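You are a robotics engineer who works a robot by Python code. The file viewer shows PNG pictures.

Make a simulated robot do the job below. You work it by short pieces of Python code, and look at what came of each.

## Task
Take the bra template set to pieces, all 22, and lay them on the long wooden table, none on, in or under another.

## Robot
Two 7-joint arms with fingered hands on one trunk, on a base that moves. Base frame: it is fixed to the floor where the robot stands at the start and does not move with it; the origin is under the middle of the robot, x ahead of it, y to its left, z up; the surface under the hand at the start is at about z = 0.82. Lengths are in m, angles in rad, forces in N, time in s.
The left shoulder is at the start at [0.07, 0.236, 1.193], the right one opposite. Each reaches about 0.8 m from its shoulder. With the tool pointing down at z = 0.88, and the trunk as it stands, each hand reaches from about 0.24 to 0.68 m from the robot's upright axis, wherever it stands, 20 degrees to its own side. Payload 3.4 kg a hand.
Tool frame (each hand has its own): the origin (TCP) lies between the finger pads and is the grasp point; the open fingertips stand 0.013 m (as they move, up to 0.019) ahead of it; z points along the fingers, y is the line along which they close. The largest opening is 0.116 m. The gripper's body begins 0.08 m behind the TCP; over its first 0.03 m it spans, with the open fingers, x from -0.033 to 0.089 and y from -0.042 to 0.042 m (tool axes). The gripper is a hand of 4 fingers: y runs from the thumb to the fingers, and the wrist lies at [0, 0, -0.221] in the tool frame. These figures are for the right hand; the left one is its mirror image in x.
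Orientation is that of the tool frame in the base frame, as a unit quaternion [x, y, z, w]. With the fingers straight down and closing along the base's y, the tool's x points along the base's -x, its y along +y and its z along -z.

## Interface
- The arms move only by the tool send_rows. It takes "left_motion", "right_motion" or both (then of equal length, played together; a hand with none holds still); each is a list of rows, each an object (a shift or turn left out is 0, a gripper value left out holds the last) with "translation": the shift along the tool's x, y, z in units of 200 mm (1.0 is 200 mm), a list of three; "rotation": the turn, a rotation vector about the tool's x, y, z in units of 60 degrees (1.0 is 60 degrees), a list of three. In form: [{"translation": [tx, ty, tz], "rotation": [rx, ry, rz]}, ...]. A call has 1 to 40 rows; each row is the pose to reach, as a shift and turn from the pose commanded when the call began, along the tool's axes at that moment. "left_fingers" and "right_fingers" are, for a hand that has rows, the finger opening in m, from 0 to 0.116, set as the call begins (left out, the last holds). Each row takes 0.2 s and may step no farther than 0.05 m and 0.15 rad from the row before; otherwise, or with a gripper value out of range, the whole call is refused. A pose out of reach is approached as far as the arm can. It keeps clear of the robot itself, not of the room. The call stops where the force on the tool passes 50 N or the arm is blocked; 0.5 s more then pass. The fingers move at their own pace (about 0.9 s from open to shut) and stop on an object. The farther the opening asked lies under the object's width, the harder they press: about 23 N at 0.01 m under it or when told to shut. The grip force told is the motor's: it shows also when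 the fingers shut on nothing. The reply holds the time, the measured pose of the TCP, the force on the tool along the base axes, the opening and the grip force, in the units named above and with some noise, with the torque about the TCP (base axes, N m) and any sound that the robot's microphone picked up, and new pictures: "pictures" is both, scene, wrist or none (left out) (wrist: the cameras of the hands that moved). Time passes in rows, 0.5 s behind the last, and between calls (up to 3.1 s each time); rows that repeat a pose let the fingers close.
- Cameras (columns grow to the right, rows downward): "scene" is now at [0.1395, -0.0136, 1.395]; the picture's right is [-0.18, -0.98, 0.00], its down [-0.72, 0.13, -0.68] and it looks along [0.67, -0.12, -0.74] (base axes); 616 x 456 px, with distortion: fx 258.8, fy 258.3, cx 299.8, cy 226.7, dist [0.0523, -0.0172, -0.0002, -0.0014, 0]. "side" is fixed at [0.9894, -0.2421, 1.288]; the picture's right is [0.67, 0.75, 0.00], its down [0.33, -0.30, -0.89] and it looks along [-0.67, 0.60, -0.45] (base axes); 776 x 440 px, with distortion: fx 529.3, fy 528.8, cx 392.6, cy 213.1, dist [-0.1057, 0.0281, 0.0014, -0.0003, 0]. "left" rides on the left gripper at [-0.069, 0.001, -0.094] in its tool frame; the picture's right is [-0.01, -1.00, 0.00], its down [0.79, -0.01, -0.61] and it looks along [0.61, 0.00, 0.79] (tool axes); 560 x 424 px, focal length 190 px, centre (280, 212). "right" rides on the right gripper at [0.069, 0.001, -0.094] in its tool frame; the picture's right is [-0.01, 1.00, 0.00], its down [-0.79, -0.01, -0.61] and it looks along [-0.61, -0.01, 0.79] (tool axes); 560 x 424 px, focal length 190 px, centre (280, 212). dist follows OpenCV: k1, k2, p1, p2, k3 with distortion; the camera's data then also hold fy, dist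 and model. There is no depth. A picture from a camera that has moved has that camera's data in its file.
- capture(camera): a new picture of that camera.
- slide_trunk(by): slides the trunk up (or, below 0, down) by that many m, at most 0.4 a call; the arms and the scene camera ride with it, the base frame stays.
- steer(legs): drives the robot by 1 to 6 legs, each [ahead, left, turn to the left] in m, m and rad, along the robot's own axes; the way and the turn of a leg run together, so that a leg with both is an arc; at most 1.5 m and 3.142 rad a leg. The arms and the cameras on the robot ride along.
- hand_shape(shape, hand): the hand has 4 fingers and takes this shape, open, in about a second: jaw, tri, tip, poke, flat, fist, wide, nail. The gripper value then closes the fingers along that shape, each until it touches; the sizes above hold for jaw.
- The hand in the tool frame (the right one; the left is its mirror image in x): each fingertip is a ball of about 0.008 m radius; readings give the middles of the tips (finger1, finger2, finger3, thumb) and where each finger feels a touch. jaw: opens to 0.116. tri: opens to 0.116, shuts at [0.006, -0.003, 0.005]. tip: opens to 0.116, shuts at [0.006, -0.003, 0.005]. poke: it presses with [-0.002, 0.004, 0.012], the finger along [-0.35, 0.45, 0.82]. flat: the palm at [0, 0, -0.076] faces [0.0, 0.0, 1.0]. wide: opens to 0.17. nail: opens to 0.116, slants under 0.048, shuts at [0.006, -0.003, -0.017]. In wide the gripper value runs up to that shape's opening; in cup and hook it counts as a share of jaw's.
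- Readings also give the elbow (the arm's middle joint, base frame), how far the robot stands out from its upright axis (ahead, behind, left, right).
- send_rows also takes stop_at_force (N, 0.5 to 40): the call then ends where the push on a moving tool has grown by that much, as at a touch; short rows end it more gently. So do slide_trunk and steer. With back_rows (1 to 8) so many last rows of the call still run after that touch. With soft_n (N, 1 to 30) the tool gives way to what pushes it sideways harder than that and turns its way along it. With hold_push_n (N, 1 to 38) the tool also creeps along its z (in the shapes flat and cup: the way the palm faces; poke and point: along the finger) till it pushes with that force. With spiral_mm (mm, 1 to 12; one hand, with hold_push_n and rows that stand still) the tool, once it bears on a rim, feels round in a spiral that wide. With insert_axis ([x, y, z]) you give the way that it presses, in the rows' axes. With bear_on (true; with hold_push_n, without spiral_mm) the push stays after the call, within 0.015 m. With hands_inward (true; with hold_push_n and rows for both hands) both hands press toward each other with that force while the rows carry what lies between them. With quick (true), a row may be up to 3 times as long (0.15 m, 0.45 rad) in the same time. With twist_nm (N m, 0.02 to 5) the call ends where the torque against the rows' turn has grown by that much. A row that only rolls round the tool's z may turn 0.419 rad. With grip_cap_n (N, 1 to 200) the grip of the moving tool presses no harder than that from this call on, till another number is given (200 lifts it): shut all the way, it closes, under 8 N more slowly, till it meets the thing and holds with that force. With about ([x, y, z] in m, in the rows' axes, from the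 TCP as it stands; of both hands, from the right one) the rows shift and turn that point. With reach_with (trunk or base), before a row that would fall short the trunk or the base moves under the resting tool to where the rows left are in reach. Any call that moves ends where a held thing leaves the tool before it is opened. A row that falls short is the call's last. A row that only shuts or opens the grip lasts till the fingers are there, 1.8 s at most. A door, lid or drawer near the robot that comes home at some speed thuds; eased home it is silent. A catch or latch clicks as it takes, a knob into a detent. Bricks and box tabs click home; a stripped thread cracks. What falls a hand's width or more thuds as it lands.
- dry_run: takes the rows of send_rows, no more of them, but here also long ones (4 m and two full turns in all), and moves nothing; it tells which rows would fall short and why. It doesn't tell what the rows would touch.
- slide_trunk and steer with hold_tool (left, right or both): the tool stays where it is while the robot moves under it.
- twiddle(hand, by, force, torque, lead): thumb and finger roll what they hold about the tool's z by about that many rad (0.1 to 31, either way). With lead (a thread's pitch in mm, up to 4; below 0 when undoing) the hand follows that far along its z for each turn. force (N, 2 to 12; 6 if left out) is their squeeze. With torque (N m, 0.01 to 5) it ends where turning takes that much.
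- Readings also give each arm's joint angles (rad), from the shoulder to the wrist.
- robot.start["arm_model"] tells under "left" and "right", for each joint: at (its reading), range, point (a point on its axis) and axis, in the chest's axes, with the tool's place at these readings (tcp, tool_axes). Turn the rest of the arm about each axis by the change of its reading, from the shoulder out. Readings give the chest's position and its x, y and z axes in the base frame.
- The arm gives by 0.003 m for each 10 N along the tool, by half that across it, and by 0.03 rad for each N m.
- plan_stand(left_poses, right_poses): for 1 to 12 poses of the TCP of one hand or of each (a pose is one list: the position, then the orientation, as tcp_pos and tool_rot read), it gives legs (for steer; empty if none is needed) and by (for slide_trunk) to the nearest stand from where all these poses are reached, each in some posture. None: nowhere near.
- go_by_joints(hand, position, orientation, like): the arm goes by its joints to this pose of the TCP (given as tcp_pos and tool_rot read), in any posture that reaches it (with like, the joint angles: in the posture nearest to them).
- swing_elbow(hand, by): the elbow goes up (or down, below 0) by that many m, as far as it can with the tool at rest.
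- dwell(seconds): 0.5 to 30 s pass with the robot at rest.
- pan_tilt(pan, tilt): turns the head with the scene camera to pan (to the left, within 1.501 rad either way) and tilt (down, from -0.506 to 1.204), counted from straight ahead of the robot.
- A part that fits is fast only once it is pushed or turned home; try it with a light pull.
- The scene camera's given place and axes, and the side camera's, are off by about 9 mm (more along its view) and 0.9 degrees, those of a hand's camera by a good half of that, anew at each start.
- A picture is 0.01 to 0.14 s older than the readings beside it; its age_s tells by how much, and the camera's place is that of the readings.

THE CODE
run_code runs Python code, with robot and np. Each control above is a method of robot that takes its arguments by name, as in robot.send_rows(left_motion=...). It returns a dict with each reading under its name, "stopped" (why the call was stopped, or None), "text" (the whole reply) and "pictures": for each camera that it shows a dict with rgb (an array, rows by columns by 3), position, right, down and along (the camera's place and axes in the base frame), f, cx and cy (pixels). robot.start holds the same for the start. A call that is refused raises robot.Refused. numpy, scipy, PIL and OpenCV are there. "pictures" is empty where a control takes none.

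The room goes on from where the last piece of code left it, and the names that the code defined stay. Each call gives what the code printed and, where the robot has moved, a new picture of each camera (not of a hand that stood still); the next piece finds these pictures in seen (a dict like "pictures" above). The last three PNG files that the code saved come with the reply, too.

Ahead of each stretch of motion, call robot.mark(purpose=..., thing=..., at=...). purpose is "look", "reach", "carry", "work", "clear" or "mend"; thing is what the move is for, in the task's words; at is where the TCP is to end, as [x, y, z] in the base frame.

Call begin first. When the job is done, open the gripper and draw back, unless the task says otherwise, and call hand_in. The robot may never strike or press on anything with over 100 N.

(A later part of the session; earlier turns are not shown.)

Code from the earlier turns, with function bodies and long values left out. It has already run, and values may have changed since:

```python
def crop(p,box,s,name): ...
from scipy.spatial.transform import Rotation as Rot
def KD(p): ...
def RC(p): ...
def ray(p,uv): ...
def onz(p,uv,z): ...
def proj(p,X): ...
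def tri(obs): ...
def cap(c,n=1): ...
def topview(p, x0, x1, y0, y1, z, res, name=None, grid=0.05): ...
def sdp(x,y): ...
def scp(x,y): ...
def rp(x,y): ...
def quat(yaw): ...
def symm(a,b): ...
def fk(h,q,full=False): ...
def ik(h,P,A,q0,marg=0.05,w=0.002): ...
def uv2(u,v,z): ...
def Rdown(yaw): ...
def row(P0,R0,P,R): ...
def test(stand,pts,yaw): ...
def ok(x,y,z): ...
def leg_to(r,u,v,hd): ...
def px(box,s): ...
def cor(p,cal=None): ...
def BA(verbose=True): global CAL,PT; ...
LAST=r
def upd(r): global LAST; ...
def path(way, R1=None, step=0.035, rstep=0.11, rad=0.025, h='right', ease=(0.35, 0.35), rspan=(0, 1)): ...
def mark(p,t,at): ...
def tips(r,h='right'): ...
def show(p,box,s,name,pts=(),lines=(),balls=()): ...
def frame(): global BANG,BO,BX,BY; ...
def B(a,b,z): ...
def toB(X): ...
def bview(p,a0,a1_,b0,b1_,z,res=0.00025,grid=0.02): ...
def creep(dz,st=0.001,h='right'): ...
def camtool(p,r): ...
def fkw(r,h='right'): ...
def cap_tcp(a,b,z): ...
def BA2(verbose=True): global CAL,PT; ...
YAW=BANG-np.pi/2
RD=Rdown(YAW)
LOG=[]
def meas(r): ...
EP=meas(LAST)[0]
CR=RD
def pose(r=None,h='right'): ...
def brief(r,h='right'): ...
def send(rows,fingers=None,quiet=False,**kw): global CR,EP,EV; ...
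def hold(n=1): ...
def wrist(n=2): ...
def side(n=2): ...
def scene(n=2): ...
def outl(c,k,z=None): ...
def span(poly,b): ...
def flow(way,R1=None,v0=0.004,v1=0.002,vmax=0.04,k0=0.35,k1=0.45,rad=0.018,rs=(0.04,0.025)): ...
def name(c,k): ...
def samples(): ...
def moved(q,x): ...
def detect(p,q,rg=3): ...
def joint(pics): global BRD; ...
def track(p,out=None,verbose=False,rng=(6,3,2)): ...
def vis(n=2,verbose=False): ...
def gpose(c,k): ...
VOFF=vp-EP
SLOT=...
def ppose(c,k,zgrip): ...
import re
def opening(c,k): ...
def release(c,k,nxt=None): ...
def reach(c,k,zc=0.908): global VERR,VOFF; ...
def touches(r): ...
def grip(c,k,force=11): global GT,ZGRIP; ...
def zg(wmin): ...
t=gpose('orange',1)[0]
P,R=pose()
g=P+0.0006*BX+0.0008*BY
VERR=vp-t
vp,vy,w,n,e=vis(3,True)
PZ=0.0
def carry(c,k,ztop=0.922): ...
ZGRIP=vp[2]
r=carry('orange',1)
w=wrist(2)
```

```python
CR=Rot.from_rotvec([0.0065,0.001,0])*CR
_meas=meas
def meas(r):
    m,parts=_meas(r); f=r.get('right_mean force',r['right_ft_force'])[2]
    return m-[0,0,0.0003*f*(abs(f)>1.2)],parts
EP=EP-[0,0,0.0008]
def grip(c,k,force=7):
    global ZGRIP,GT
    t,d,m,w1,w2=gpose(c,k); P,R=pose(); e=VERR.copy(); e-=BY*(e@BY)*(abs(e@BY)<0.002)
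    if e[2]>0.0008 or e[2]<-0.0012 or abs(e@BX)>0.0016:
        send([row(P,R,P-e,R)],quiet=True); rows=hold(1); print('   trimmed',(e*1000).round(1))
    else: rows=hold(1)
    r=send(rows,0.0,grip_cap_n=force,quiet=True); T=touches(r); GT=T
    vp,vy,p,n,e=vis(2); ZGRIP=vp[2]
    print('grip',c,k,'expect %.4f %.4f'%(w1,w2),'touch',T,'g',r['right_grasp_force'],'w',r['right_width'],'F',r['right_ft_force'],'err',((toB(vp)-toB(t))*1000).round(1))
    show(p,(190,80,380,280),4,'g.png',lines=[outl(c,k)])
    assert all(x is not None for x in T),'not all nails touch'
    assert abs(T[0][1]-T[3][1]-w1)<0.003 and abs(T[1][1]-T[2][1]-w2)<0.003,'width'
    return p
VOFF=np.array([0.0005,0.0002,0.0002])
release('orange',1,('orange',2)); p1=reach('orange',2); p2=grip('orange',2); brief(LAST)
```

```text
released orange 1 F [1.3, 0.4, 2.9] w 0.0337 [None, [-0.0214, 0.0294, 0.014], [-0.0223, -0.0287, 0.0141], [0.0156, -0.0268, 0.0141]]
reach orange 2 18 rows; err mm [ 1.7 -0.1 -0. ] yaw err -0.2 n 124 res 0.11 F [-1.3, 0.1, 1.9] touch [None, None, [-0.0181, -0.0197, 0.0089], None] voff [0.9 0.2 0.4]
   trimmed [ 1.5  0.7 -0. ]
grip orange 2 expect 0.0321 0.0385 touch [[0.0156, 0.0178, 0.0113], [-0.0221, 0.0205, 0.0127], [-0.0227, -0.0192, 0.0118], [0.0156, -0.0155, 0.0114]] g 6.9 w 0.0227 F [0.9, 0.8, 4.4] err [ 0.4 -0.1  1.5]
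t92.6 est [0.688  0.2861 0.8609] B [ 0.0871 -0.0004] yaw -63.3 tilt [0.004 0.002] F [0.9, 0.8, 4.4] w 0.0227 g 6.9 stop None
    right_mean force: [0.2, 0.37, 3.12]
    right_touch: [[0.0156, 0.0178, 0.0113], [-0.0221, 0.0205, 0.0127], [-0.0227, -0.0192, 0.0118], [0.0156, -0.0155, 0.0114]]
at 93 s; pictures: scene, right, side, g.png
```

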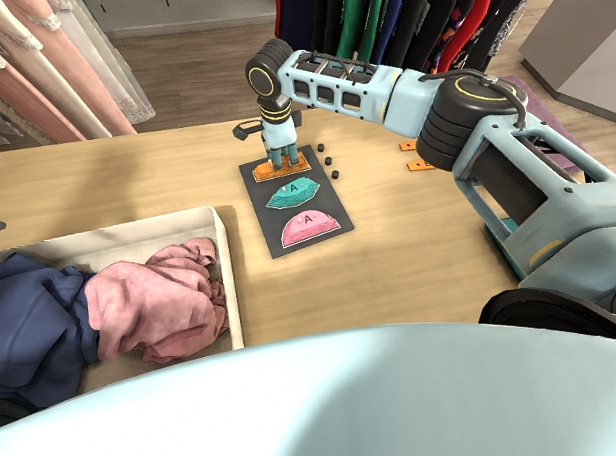

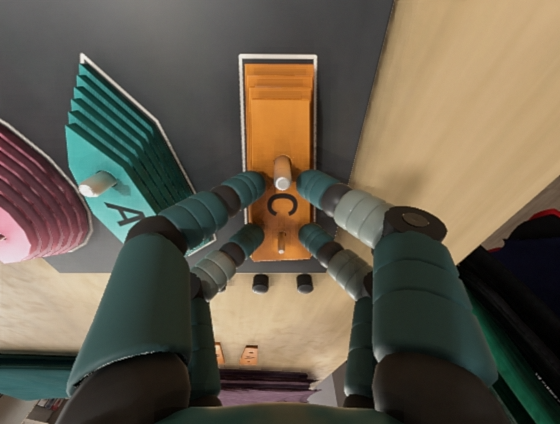

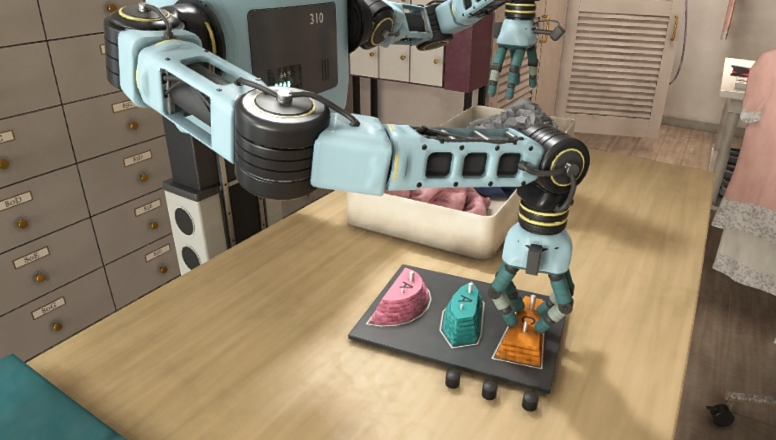

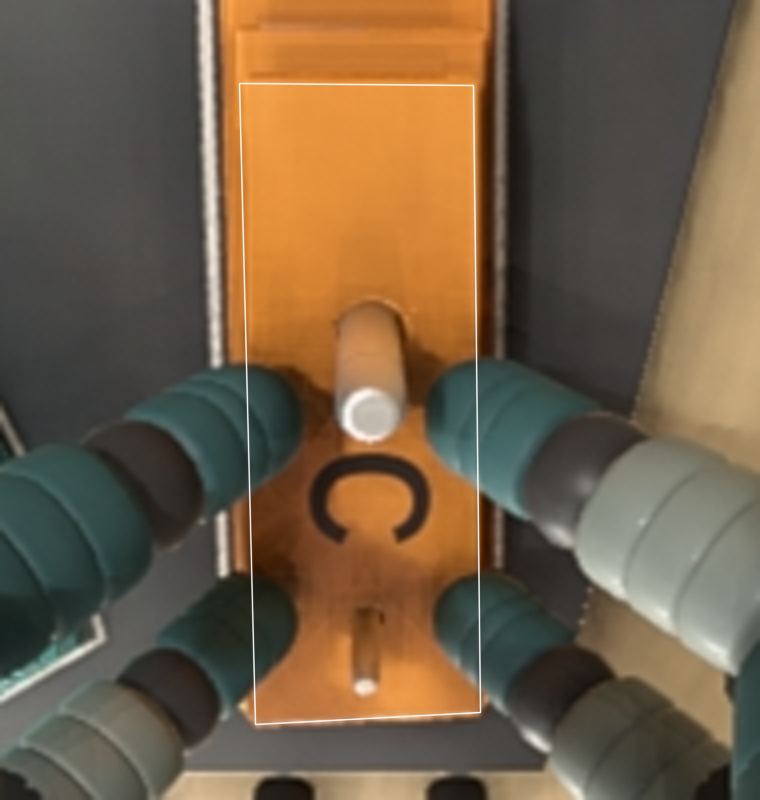

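```python
r=carry('orange',2)
w=wrist(2); show(w,(100,60,460,300),3,'a.png')
def settle(c,k):
    # lower the last bit only if the piece does not bear on the table yet
    if LAST['right_ft_force'][2]<0.9:
        t,_=ppose(c,k,ZGRIP); gap=EP[2]-t[2]
        if gap>0.0012: send(creep(-gap-0.001),stop_at_force=2,quiet=True); print('   lowered',round(gap*1000,1),LAST['stopped'] is not None)
settle('orange',2)
release('orange',2,('orange',3)); p1=reach('orange',3); p2=grip('orange',3); brief(LAST)
```

```text
carry orange 2 22 rows; est-target mm [-1.  -0.6 -1.4] F [0.4, -0.8, 2.0] g 7.3 w 0.0219 touch [[0.0143, 0.0168, 0.0131], [-0.0233, 0.0203, 0.0133], [-0.023, -0.019, 0.0128], [0.0137, -0.0161, 0.0117]] stop None []
released orange 2 F [0.5, 0.3, 0.2] w 0.0374 None
reach orange 3 18 rows; err mm [0.9 0.8 0.9] yaw err -0.4 n 134 res 0.12 F [-1.1, -0.3, 1.3] touch None voff [0.8 0.5 0.4]
   trimmed [0.8 0.4 0.9]
grip orange 3 expect 0.0348 0.0412 touch [[0.0147, 0.0181, 0.0123], [-0.0229, 0.0215, 0.0126], [-0.0211, -0.0201, 0.0128], [0.0148, -0.0171, 0.0122]] g 6.8 w 0.0233 F [0.3, 0.0, 5.6] err [-0.4  0.3  2. ]
t105.8 est [0.6877 0.2867 0.8564] B [0.087  0.0003] yaw -63.4 tilt [0.004 0.002] F [0.3, 0.0, 5.6] w 0.0233 g 6.8 stop None
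    right_mean force: [0.06, 0.21, 2.62]
    right_touch: [[0.0147, 0.0181, 0.0123], [-0.0229, 0.0215, 0.0126], [-0.0211, -0.0201, 0.0128], [0.0148, -0.0171, 0.0122]]
at 106 s; pictures: scene, right, side, a.png, g.png
```

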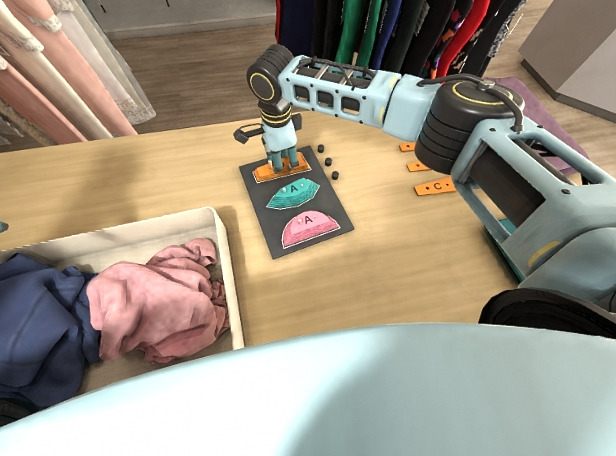

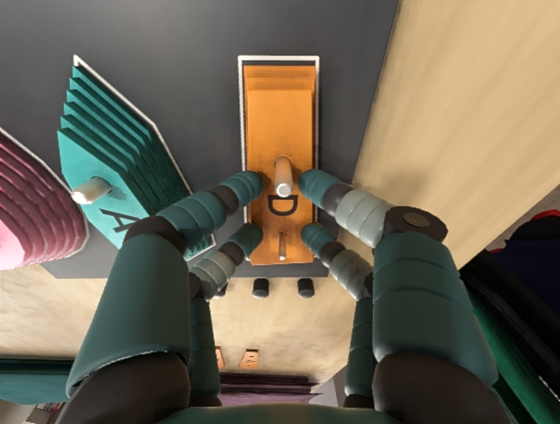

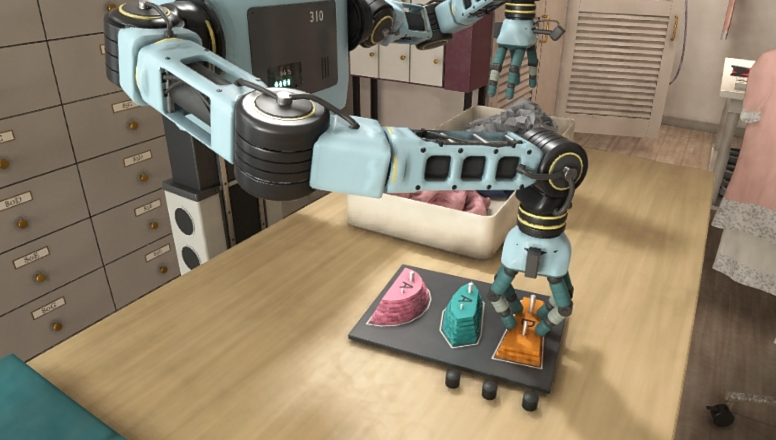

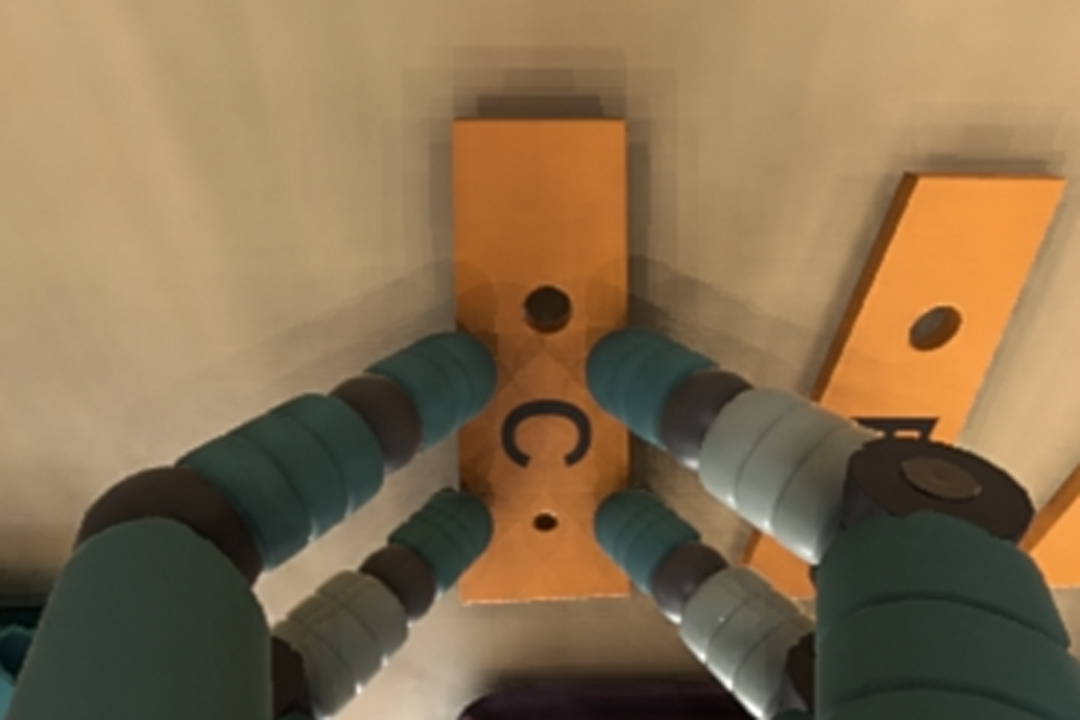

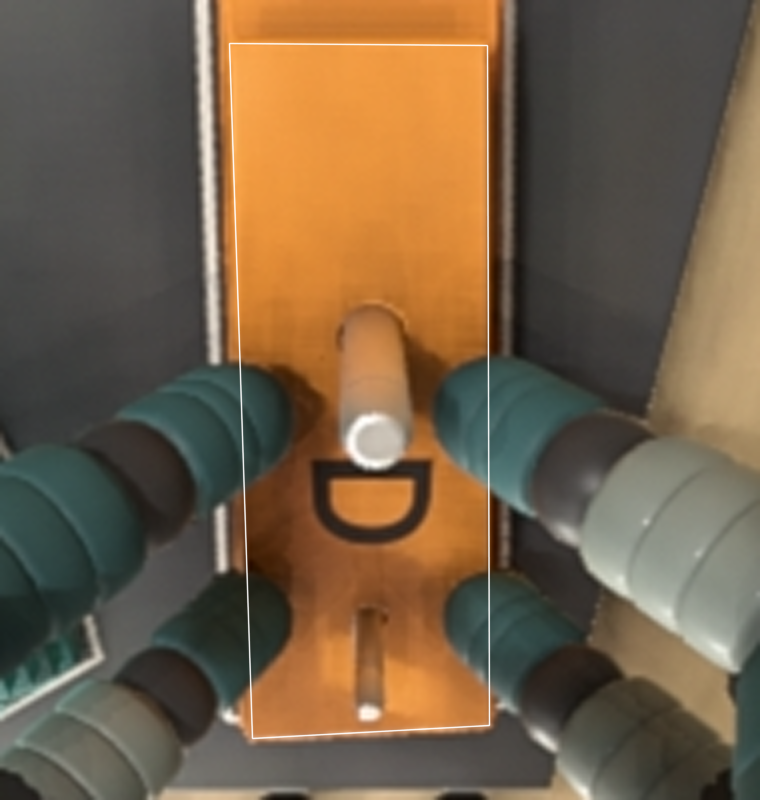

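```python
def grip(c,k,force=7):
    global ZGRIP,GT
    t,d,m,w1,w2=gpose(c,k); P,R=pose(); e=VERR.copy(); e-=BY*(e@BY)*(abs(e@BY)<0.002)
    if e[2]>0.0014 or e[2]<-0.0016 or abs(e@BX)>0.0022:
        send([row(P,R,P-e,R)],quiet=True); rows=hold(1); print('   trimmed',(e*1000).round(1))
    elif e[2]>0.0006 or abs(e@BX)>0.0008: rows=[row(P,R,P-e,R)]*3
    else: rows=hold(1)
    r=send(rows,0.0,grip_cap_n=force,quiet=True); T=touches(r); GT=T
    vp,vy,p,n,e=vis(2); ZGRIP=vp[2]
    print('grip',c,k,'expect %.4f %.4f'%(w1,w2),'touch',T,'g',r['right_grasp_force'],'w',r['right_width'],'F',r['right_ft_force'],'err',((toB(vp)-toB(t))*1000).round(1))
    show(p,(190,80,380,280),4,'g.png',lines=[outl(c,k)])
    assert all(x is not None for x in T),'not all nails touch'
    assert abs(T[0][1]-T[3][1]-w1)<0.003 and abs(T[1][1]-T[2][1]-w2)<0.003,'width'
    return p
def lay(c,k,nxt=None,pic='a.png'):
    carry(c,k); w=wrist(2); show(w,(100,40,460,300),2,pic); settle(c,k); release(c,k,nxt)
lay('orange',3,('orange',4),'a.png'); reach('orange',4); grip('orange',4)
lay('orange',4,('orange',5),'b.png'); reach('orange',5); grip('orange',5); brief(LAST)
```

```text
carry orange 3 19 rows; est-target mm [-1.2 -0.9 -0.7] F [0.5, 0.0, -0.2] g 7.4 w 0.0233 touch [[0.0141, 0.0192, 0.0126], [-0.0226, 0.0221, 0.0135], [-0.0227, -0.0194, 0.0132], [0.0142, -0.0172, 0.0127]] stop None []
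released orange 3 F [-0.1, -0.5, 0.0] w 0.0389 None
reach orange 4 15 rows; err mm [ 0.3 -0.4  0.2] yaw err -0.4 n 123 res 0.09 F [-0.2, 0.5, 0.8] touch [None, [-0.0192, 0.022, 0.0089], [-0.0185, -0.0219, 0.0104], None] voff [0.6 0.6 0.4]
grip orange 4 expect 0.0376 0.0440 touch [[0.0155, 0.0199, 0.0134], [-0.0224, 0.022, 0.0115], [-0.022, -0.0231, 0.0118], [0.0142, -0.0193, 0.0122]] g 7.0 w 0.0266 F [0.6, 0.0, 4.6] err [ 0.4 -0.7  1.9]
carry orange 4 19 rows; est-target mm [-1.   0.3 -0.7] F [-0.2, 0.1, 0.2] g 7.0 w 0.0259 touch [[0.0136, 0.0191, 0.013], [-0.0227, 0.0226, 0.0131], [-0.0244, -0.0235, 0.0128], [0.0144, -0.0202, 0.0137]] stop None []
released orange 4 F [0.3, -0.4, -0.1] w 0.0406 None
reach orange 5 15 rows; err mm [ 0.7  0.2 -0. ] yaw err -0.3 n 111 res 0.07 F [0.2, 0.5, 1.6] touch [None, [-0.0194, 0.0228, 0.01], [-0.019, -0.0239, 0.0101], None] voff [0.8 0.4 0.5]
grip orange 5 expect 0.0403 0.0467 touch [[0.0147, 0.0196, 0.0125], [-0.0219, 0.0232, 0.0116], [-0.0211, -0.0251, 0.0112], [0.0147, -0.0207, 0.0122]] g 6.7 w 0.0307 F [0.2, 0.7, 5.8] err [0.5 0.5 1.5]
t127.8 est [0.6877 0.287  0.846 ] B [0.0872 0.0006] yaw -63.3 tilt [0.003 0.001] F [0.2, 0.7, 5.8] w 0.0307 g 6.7 stop None
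    right_mean force: [-0.17, -0.09, 4.18]
    right_touch: [[0.0147, 0.0196, 0.0125], [-0.0219, 0.0232, 0.0116], [-0.0211, -0.0251, 0.0112], [0.0147, -0.0207, 0.0122]]
at 128 s; pictures: scene, right, side, a.png, b.png, g.png
```

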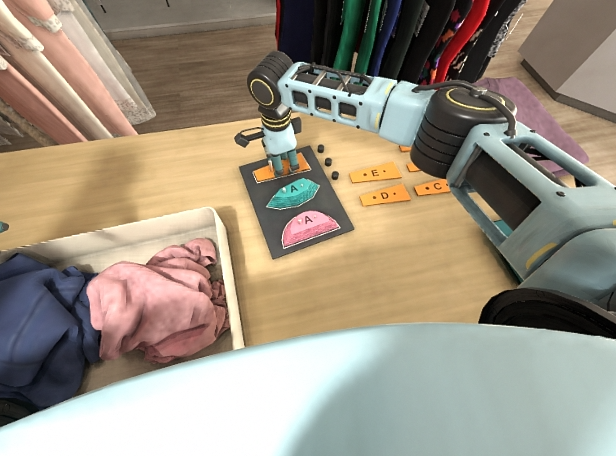

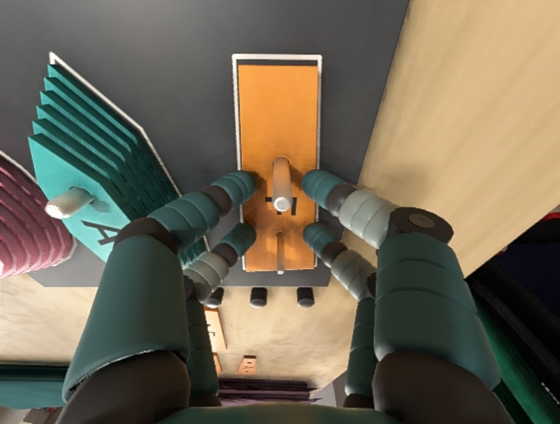

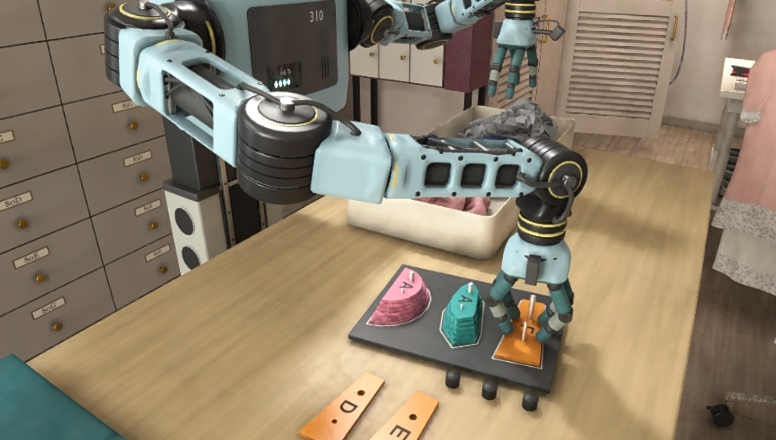

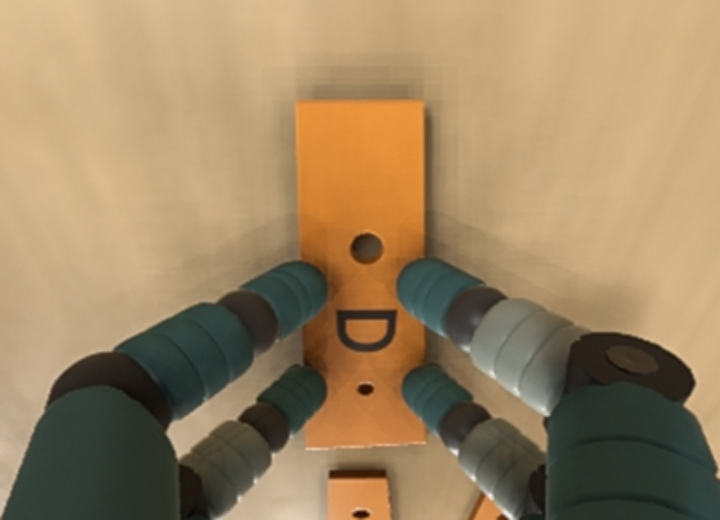

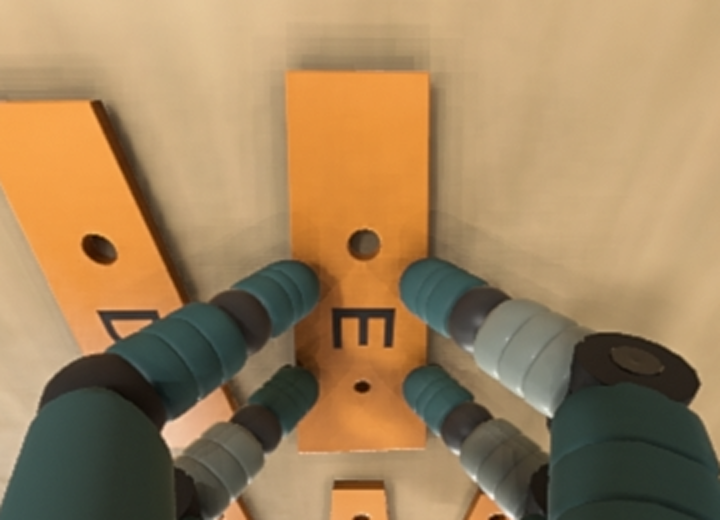

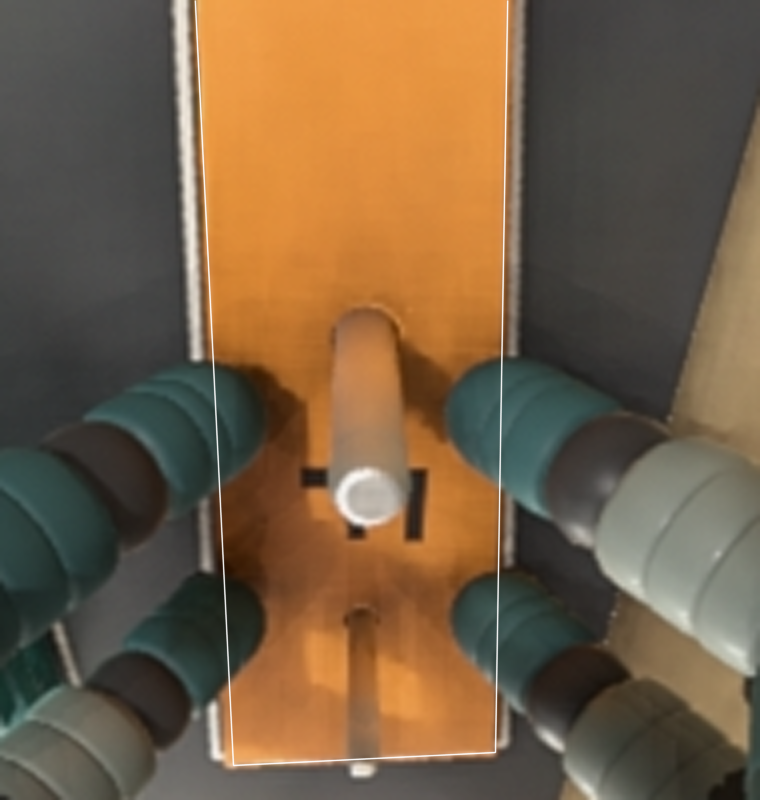

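```python
PZ=-0.001
SLOT.update({('teal',0):(-0.262,0.548),('teal',1):(-0.258,0.480),('teal',2):(-0.254,0.410),('teal',3):(-0.118,0.385),('teal',4):(-0.118,0.460),('teal',5):(-0.125,0.538)})
lay('orange',5,('teal',0),'a.png'); reach('teal',0); grip('teal',0); brief(LAST)
show(side(2),(335,245,600,440),4,'b.png');
```

```text
carry orange 5 19 rows; est-target mm [ 1.2 -0.8  0.4] F [-0.4, -0.5, 0.2] g 6.8 w 0.0293 touch [[0.0142, 0.0201, 0.0129], [-0.0233, 0.023, 0.0131], [-0.0226, -0.0243, 0.0132], [0.0144, -0.0218, 0.0126]] stop None []
released orange 5 F [0.4, 0.5, -0.2] w 0.0431 None
reach teal 0 14 rows; err mm [-0.5  1.5  0.3] yaw err -0.2 n 170 res 0.21 F [0.4, 0.0, 2.2] touch [None, [-0.019, 0.0187, 0.0095], None, None] voff [0.3 0.3 0.8]
grip teal 0 expect 0.0293 0.0334 touch [None, None, None, None] g 7.1 w 0.0176 F [0.1, 0.0, 5.6] err [-0.7  1.4  1.5]
Traceback (most recent call last):
  File "code54", line 4, in <module>
    lay('orange',5,('teal',0),'a.png'); reach('teal',0); grip('teal',0); brief(LAST)
                                                         ~~~~^^^^^^^^^^
  File "code53", line 13, in grip
    assert all(x is not None for x in T),'not all nails touch'
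           ~~~^^^^^^^^^^^^^^^^^^^^^^^^^^
AssertionError: not all nails touch
at 137 s; pictures: scene, right, side, a.png, g.png
```

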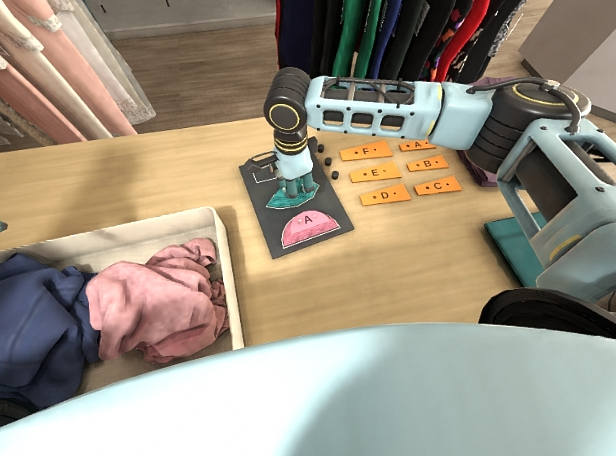

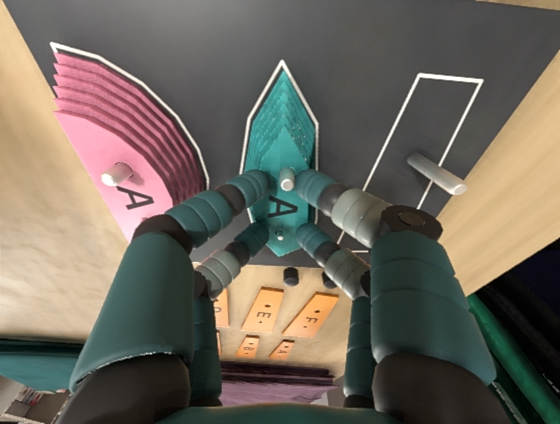

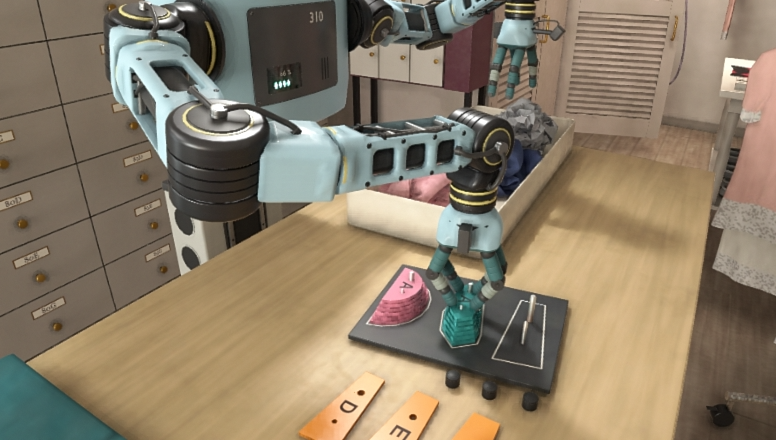

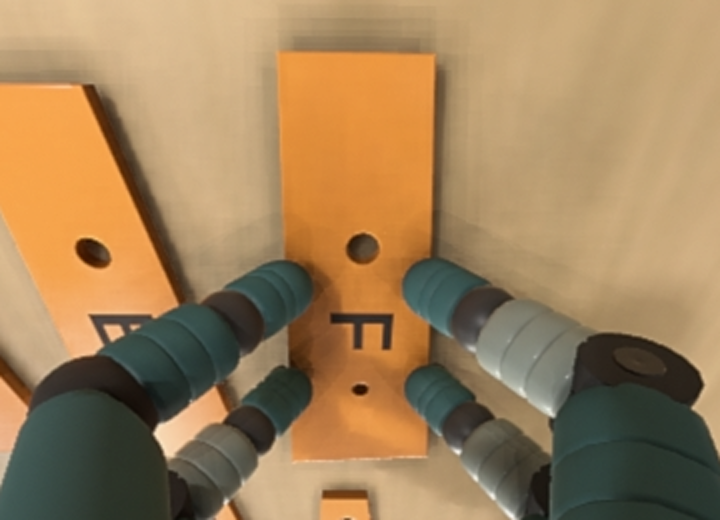

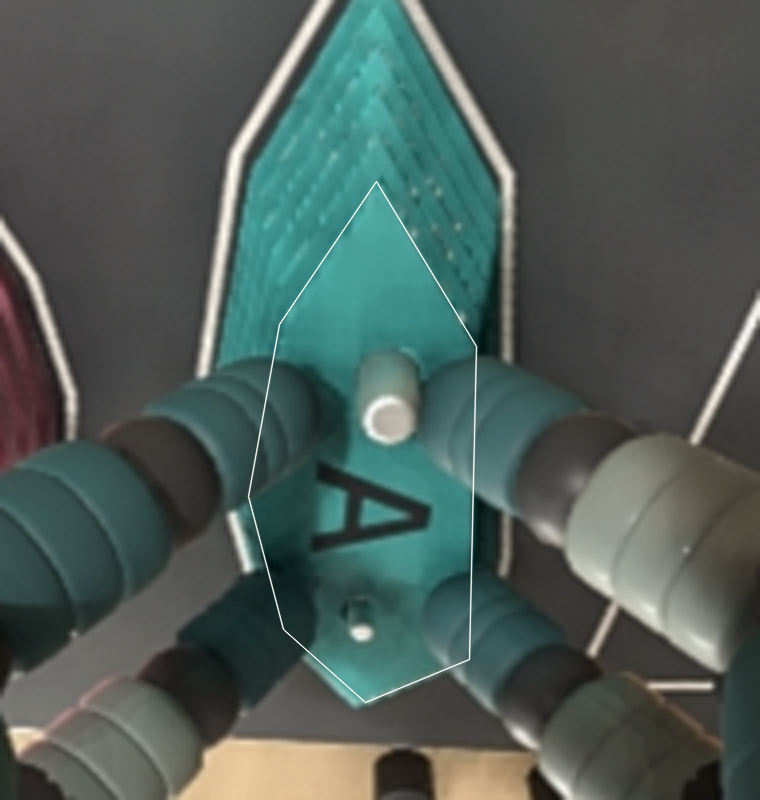

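```python
print('\n'.join(l for l in LAST['text'].split('\n') if not l.startswith('left')))
show(side(3),(410,240,520,360),8,'b.png');
```

```text
time: 137.5
right_tcp_pos: [0.6061, 0.2499, 0.8714]
right_tool_rot: [0.496, 0.869, 0.001, 0.001]
right_ft_force: [0.1, 0.0, 5.6]
right_mean force: [0.45, 0.13, 4.09]
right_ft_torque: [0.0, -0.01, 0.03]
right_width: 0.0176
right_grasp_force: 7.1
right_shape: tip
right_fingertips: [[0.0194, 0.0151, 0.0037], [-0.0196, 0.0172, 0.0038], [-0.0185, -0.0149, 0.0045], [0.019, -0.0129, 0.0042]]
right_joint angles: [1.29, 0.466, -1.527, 1.642, 1.312, -1.506, 0.902]
right_elbow: [0.536, -0.0502, 1.118]
right joints allow a turn about the tool's z of: [2.094, -3.84]
trunk travel left (down, up): [-0.697, 0.243]
robot x, y, heading: [0.1475, 0.1924, 0.259]
stands out: [0.523, 0.263, 0.575, 0.394]
chest position: [0.1456, 0.1946, 1.1904]
chest axes: [[0.9671, 0.2545, -0.0016], [-0.2545, 0.9671, -0.0012], [0.0012, 0.0016, 1.0]]
head pan, tilt: [-0.201, 1.119]
at 137 s; pictures: b.png
```

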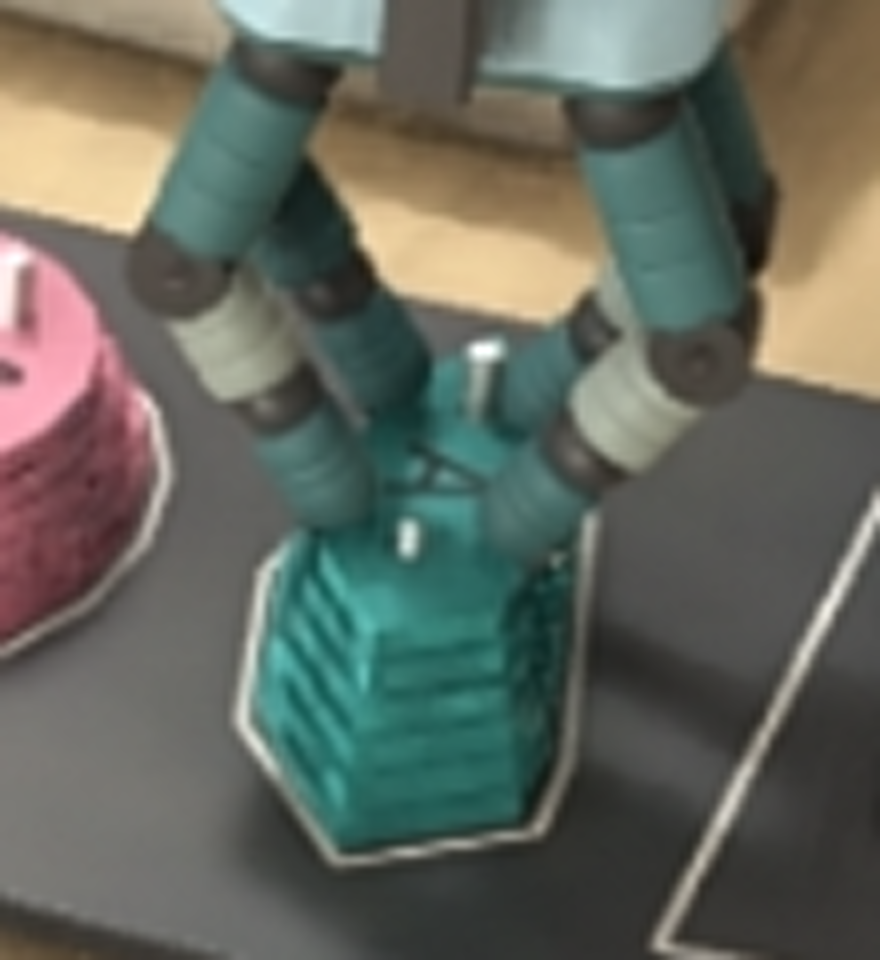

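```python
def spacing(r):
    f=np.array(r['right_fingertips']); return f[0,1]-f[3,1],f[1,1]-f[2,1]
def grip(c,k,force=7):
    global ZGRIP,GT
    t,d,m,w1,w2=gpose(c,k); P,R=pose(); e=VERR.copy(); e-=BY*(e@BY)*(abs(e@BY)<0.002)
    if e[2]>0.0014 or e[2]<-0.0016 or abs(e@BX)>0.0022:
        send([row(P,R,P-e,R)],quiet=True); rows=hold(1); print('   trimmed',(e*1000).round(1))
    elif e[2]>0.0006 or abs(e@BX)>0.0008: rows=[row(P,R,P-e,R)]*3
    else: rows=hold(1)
    r=send(rows,0.0,grip_cap_n=force,quiet=True); T=touches(r); GT=T; s1,s2=spacing(r)
    vp,vy,p,n,e=vis(2); ZGRIP=vp[2]
    print('grip',c,k,'expect %.4f %.4f tips %.4f %.4f'%(w1,w2,s1,s2),'touch',T,'g',r['right_grasp_force'],'w',r['right_width'],'F',r['right_ft_force'],'err',((toB(vp)-toB(t))*1000).round(1))
    show(p,(190,80,380,280),4,'g.png',lines=[outl(c,k)])
    assert r['right_grasp_force']>4 and -0.005<s1-w1<0.0015 and -0.005<s2-w2<0.0015,'grip'
    if all(x is not None for x in T): assert abs(T[0][1]-T[3][1]-w1)<0.003 and abs(T[1][1]-T[2][1]-w2)<0.003,'width'
    return p
def carry(c,k,ztop=0.922):
    t,Rp=ppose(c,k,ZGRIP); t[2]+=PZ; P,R=pose(); mark('carry',name(c,k),t); w0=LAST['right_width']
    rows=flow([[P[0],P[1],ztop],[t[0],t[1],0.885],t],Rp,v0=0.003,k0=0.3,v1=0.002,k1=0.5,rad=0.018,rs=(ztop-0.015-P[2],0.025))
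    dr=robot.dry_run(right_motion=rows)['text']; assert 'short' not in dr,dr
    r=send(rows,quiet=True); T=touches(r)
    print('carry',c,k,len(rows),'rows; est-target mm',((EP-t)*1000).round(1),'F',r['right_ft_force'],'g',r['right_grasp_force'],'w',r['right_width'],'touches',sum(x is not None for x in T),'stop',r['stopped'],re.findall('heard.*',r['text']))
    assert not r['stopped'] and abs(r['right_width']-w0)<0.004
    return r
PZ=-0.0015
lay('teal',0,('teal',1),'a.png'); reach('teal',1); grip('teal',1)
lay('teal',1,('teal',2),'b.png'); 
for kk in (2,3,4,5):
    t,Rp=ppose('teal',kk,0.872-0.005*kk); P,R=pose()
    print(kk,robot.dry_run(right_motion=[row(P,R,gpose('teal',2)[0]+[0,0,0.05],RD),row(P,R,t+[0,0,0.05],Rp),row(P,R,t,Rp)])['text'][:200])
```

```text
carry teal 0 21 rows; est-target mm [-1.2 -0.7 -0.6] F [0.6, -1.1, 4.7] g 6.8 w 0.0156 touches 4 stop None []
released teal 0 F [0.0, -0.6, -0.4] w 0.0317 None
reach teal 1 17 rows; err mm [ 1.6 -0.3 -0.4] yaw err 0.0 n 159 res 0.17 F [-0.8, -0.3, 2.5] touch [None, [-0.0193, 0.018, 0.0099], [-0.0176, -0.0197, 0.0092], None] voff [0.6 0.3 0.8]
grip teal 1 expect 0.0326 0.0366 tips 0.0304 0.0345 touch [[0.0185, 0.0162, 0.0119], [-0.0192, 0.0188, 0.0124], [-0.0136, -0.0182, 0.012], [0.014, -0.0179, 0.0133]] g 6.9 w 0.0231 F [1.4, 1.3, 4.8] err [ 0.3 -0.4  0.3]
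carry teal 1 22 rows; est-target mm [ 80.6 375.4  37.2] F [4.1, -1.0, 4.7] g 7.1 w 0.0113 touches 3 stop stopped in row 4 (right hand): the held thing left the tool; the commanded pose is now the measured one []
Traceback (most recent call last):
  File "code56", line 28, in <module>
    lay('teal',1,('teal',2),'b.png');
    ~~~^^^^^^^^^^^^^^^^^^^^^^^^^^^^^
  File "code53", line 17, in lay
    carry(c,k); w=wrist(2); show(w,(100,40,460,300),2,pic); settle(c,k); release(c,k,nxt)
    ~~~~~^^^^^
  File "code56", line 24, in carry
    assert not r['stopped'] and abs(r['right_width']-w0)<0.004
           ^^^^^^^^^^^^^^^^^^^^^^^^^^^^^^^^^^^^^^^^^^^^^^^^^^^
AssertionError
at 151 s; pictures: scene, right, side, a.png, g.png
```

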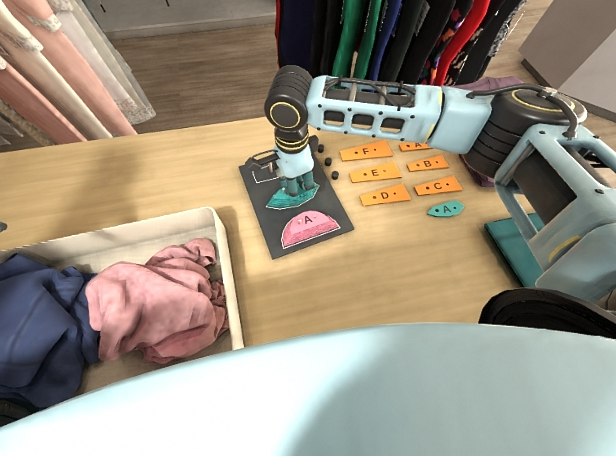

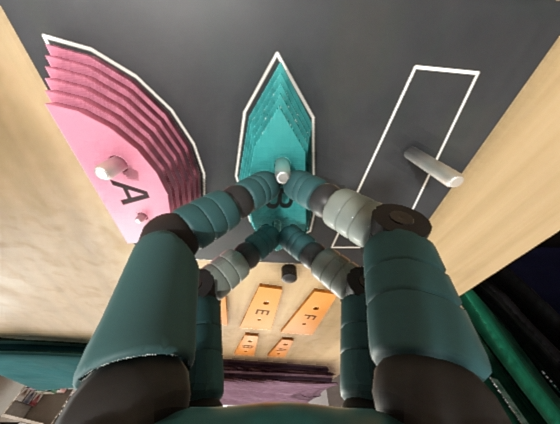

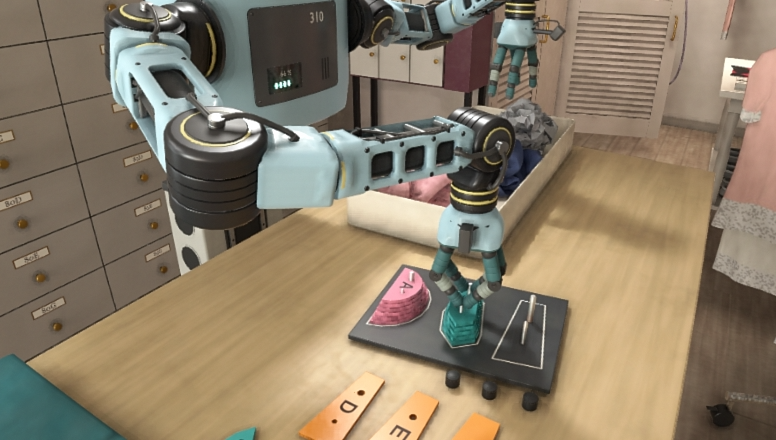

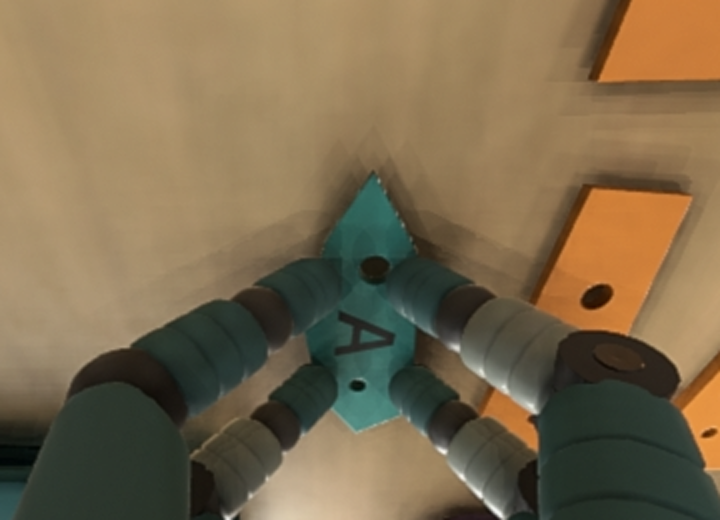

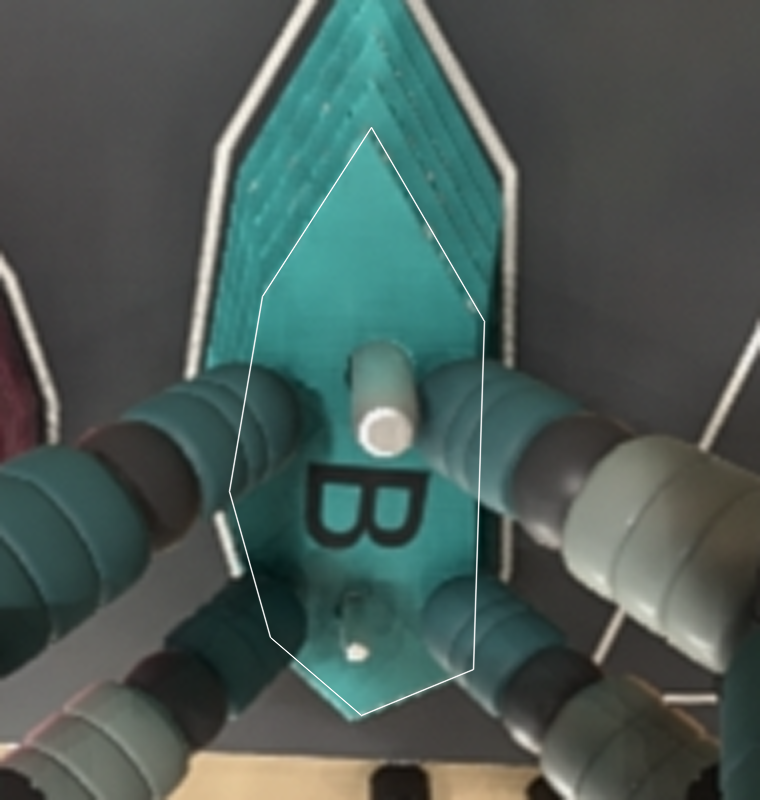

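```python
brief(LAST); print(LAST['right_fingertips'])
print(LOG[-2]['r']['right_fingertips'],LOG[-2]['r']['right_ft_torque'],LOG[-2]['r'].get('right_mean force'))
vp,vy,w,n,e=vis(3,True); t=gpose('teal',1)[0]; print((toB(vp)-toB(t))*1000,np.degrees(vy-YAW),(vp-EP)*1000)
show(w,(190,40,380,280),5,'a.png',lines=[outl('teal',1)]); s=side(3); show(s,(410,240,520,360),8,'b.png'); show(s,(335,245,600,440),4,'c.png',pts=[PT[k] for k in ('cNL','cFL','cNR','cFR','olP','olO')]);
```

```text
t151.0 est [0.6096 0.2483 0.8719] B [ 0.     -0.0011] yaw -59.6 tilt [ 0.006 -0.001] F [4.1, -1.0, 4.7] w 0.0113 g 7.1 stop stopped in row 4 (right hand): the held thing left the tool; the commanded pose is now the measured one
    right_touch: [[0.0221, 0.0048, 0.0027], -, [-0.0187, -0.0028, 0.0053], [0.0223, -0.0022, 0.002]]
[[0.0195, 0.0088, 0.0038], [-0.0194, 0.0058, 0.0011], [-0.0186, -0.0085, 0.0035], [0.0195, -0.0081, 0.0019]]
[[0.0189, 0.0149, 0.0033], [-0.0192, 0.0173, 0.0034], [-0.0187, -0.0172, 0.0036], [0.0187, -0.0155, 0.003]] [0.0, -0.01, -0.01] [0.42, 0.57, 2.25]
n 179 med 0.20 dpos mm [ 0.26 -0.66  1.2 ] drot [ 0.0007 -0.0003 -0.    ]
[ 1.5729 -1.6134  7.8915] 5.135201263853083 [ 0.7221 -0.2931  1.8665]
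at 151 s; pictures: a.png, b.png, c.png
```

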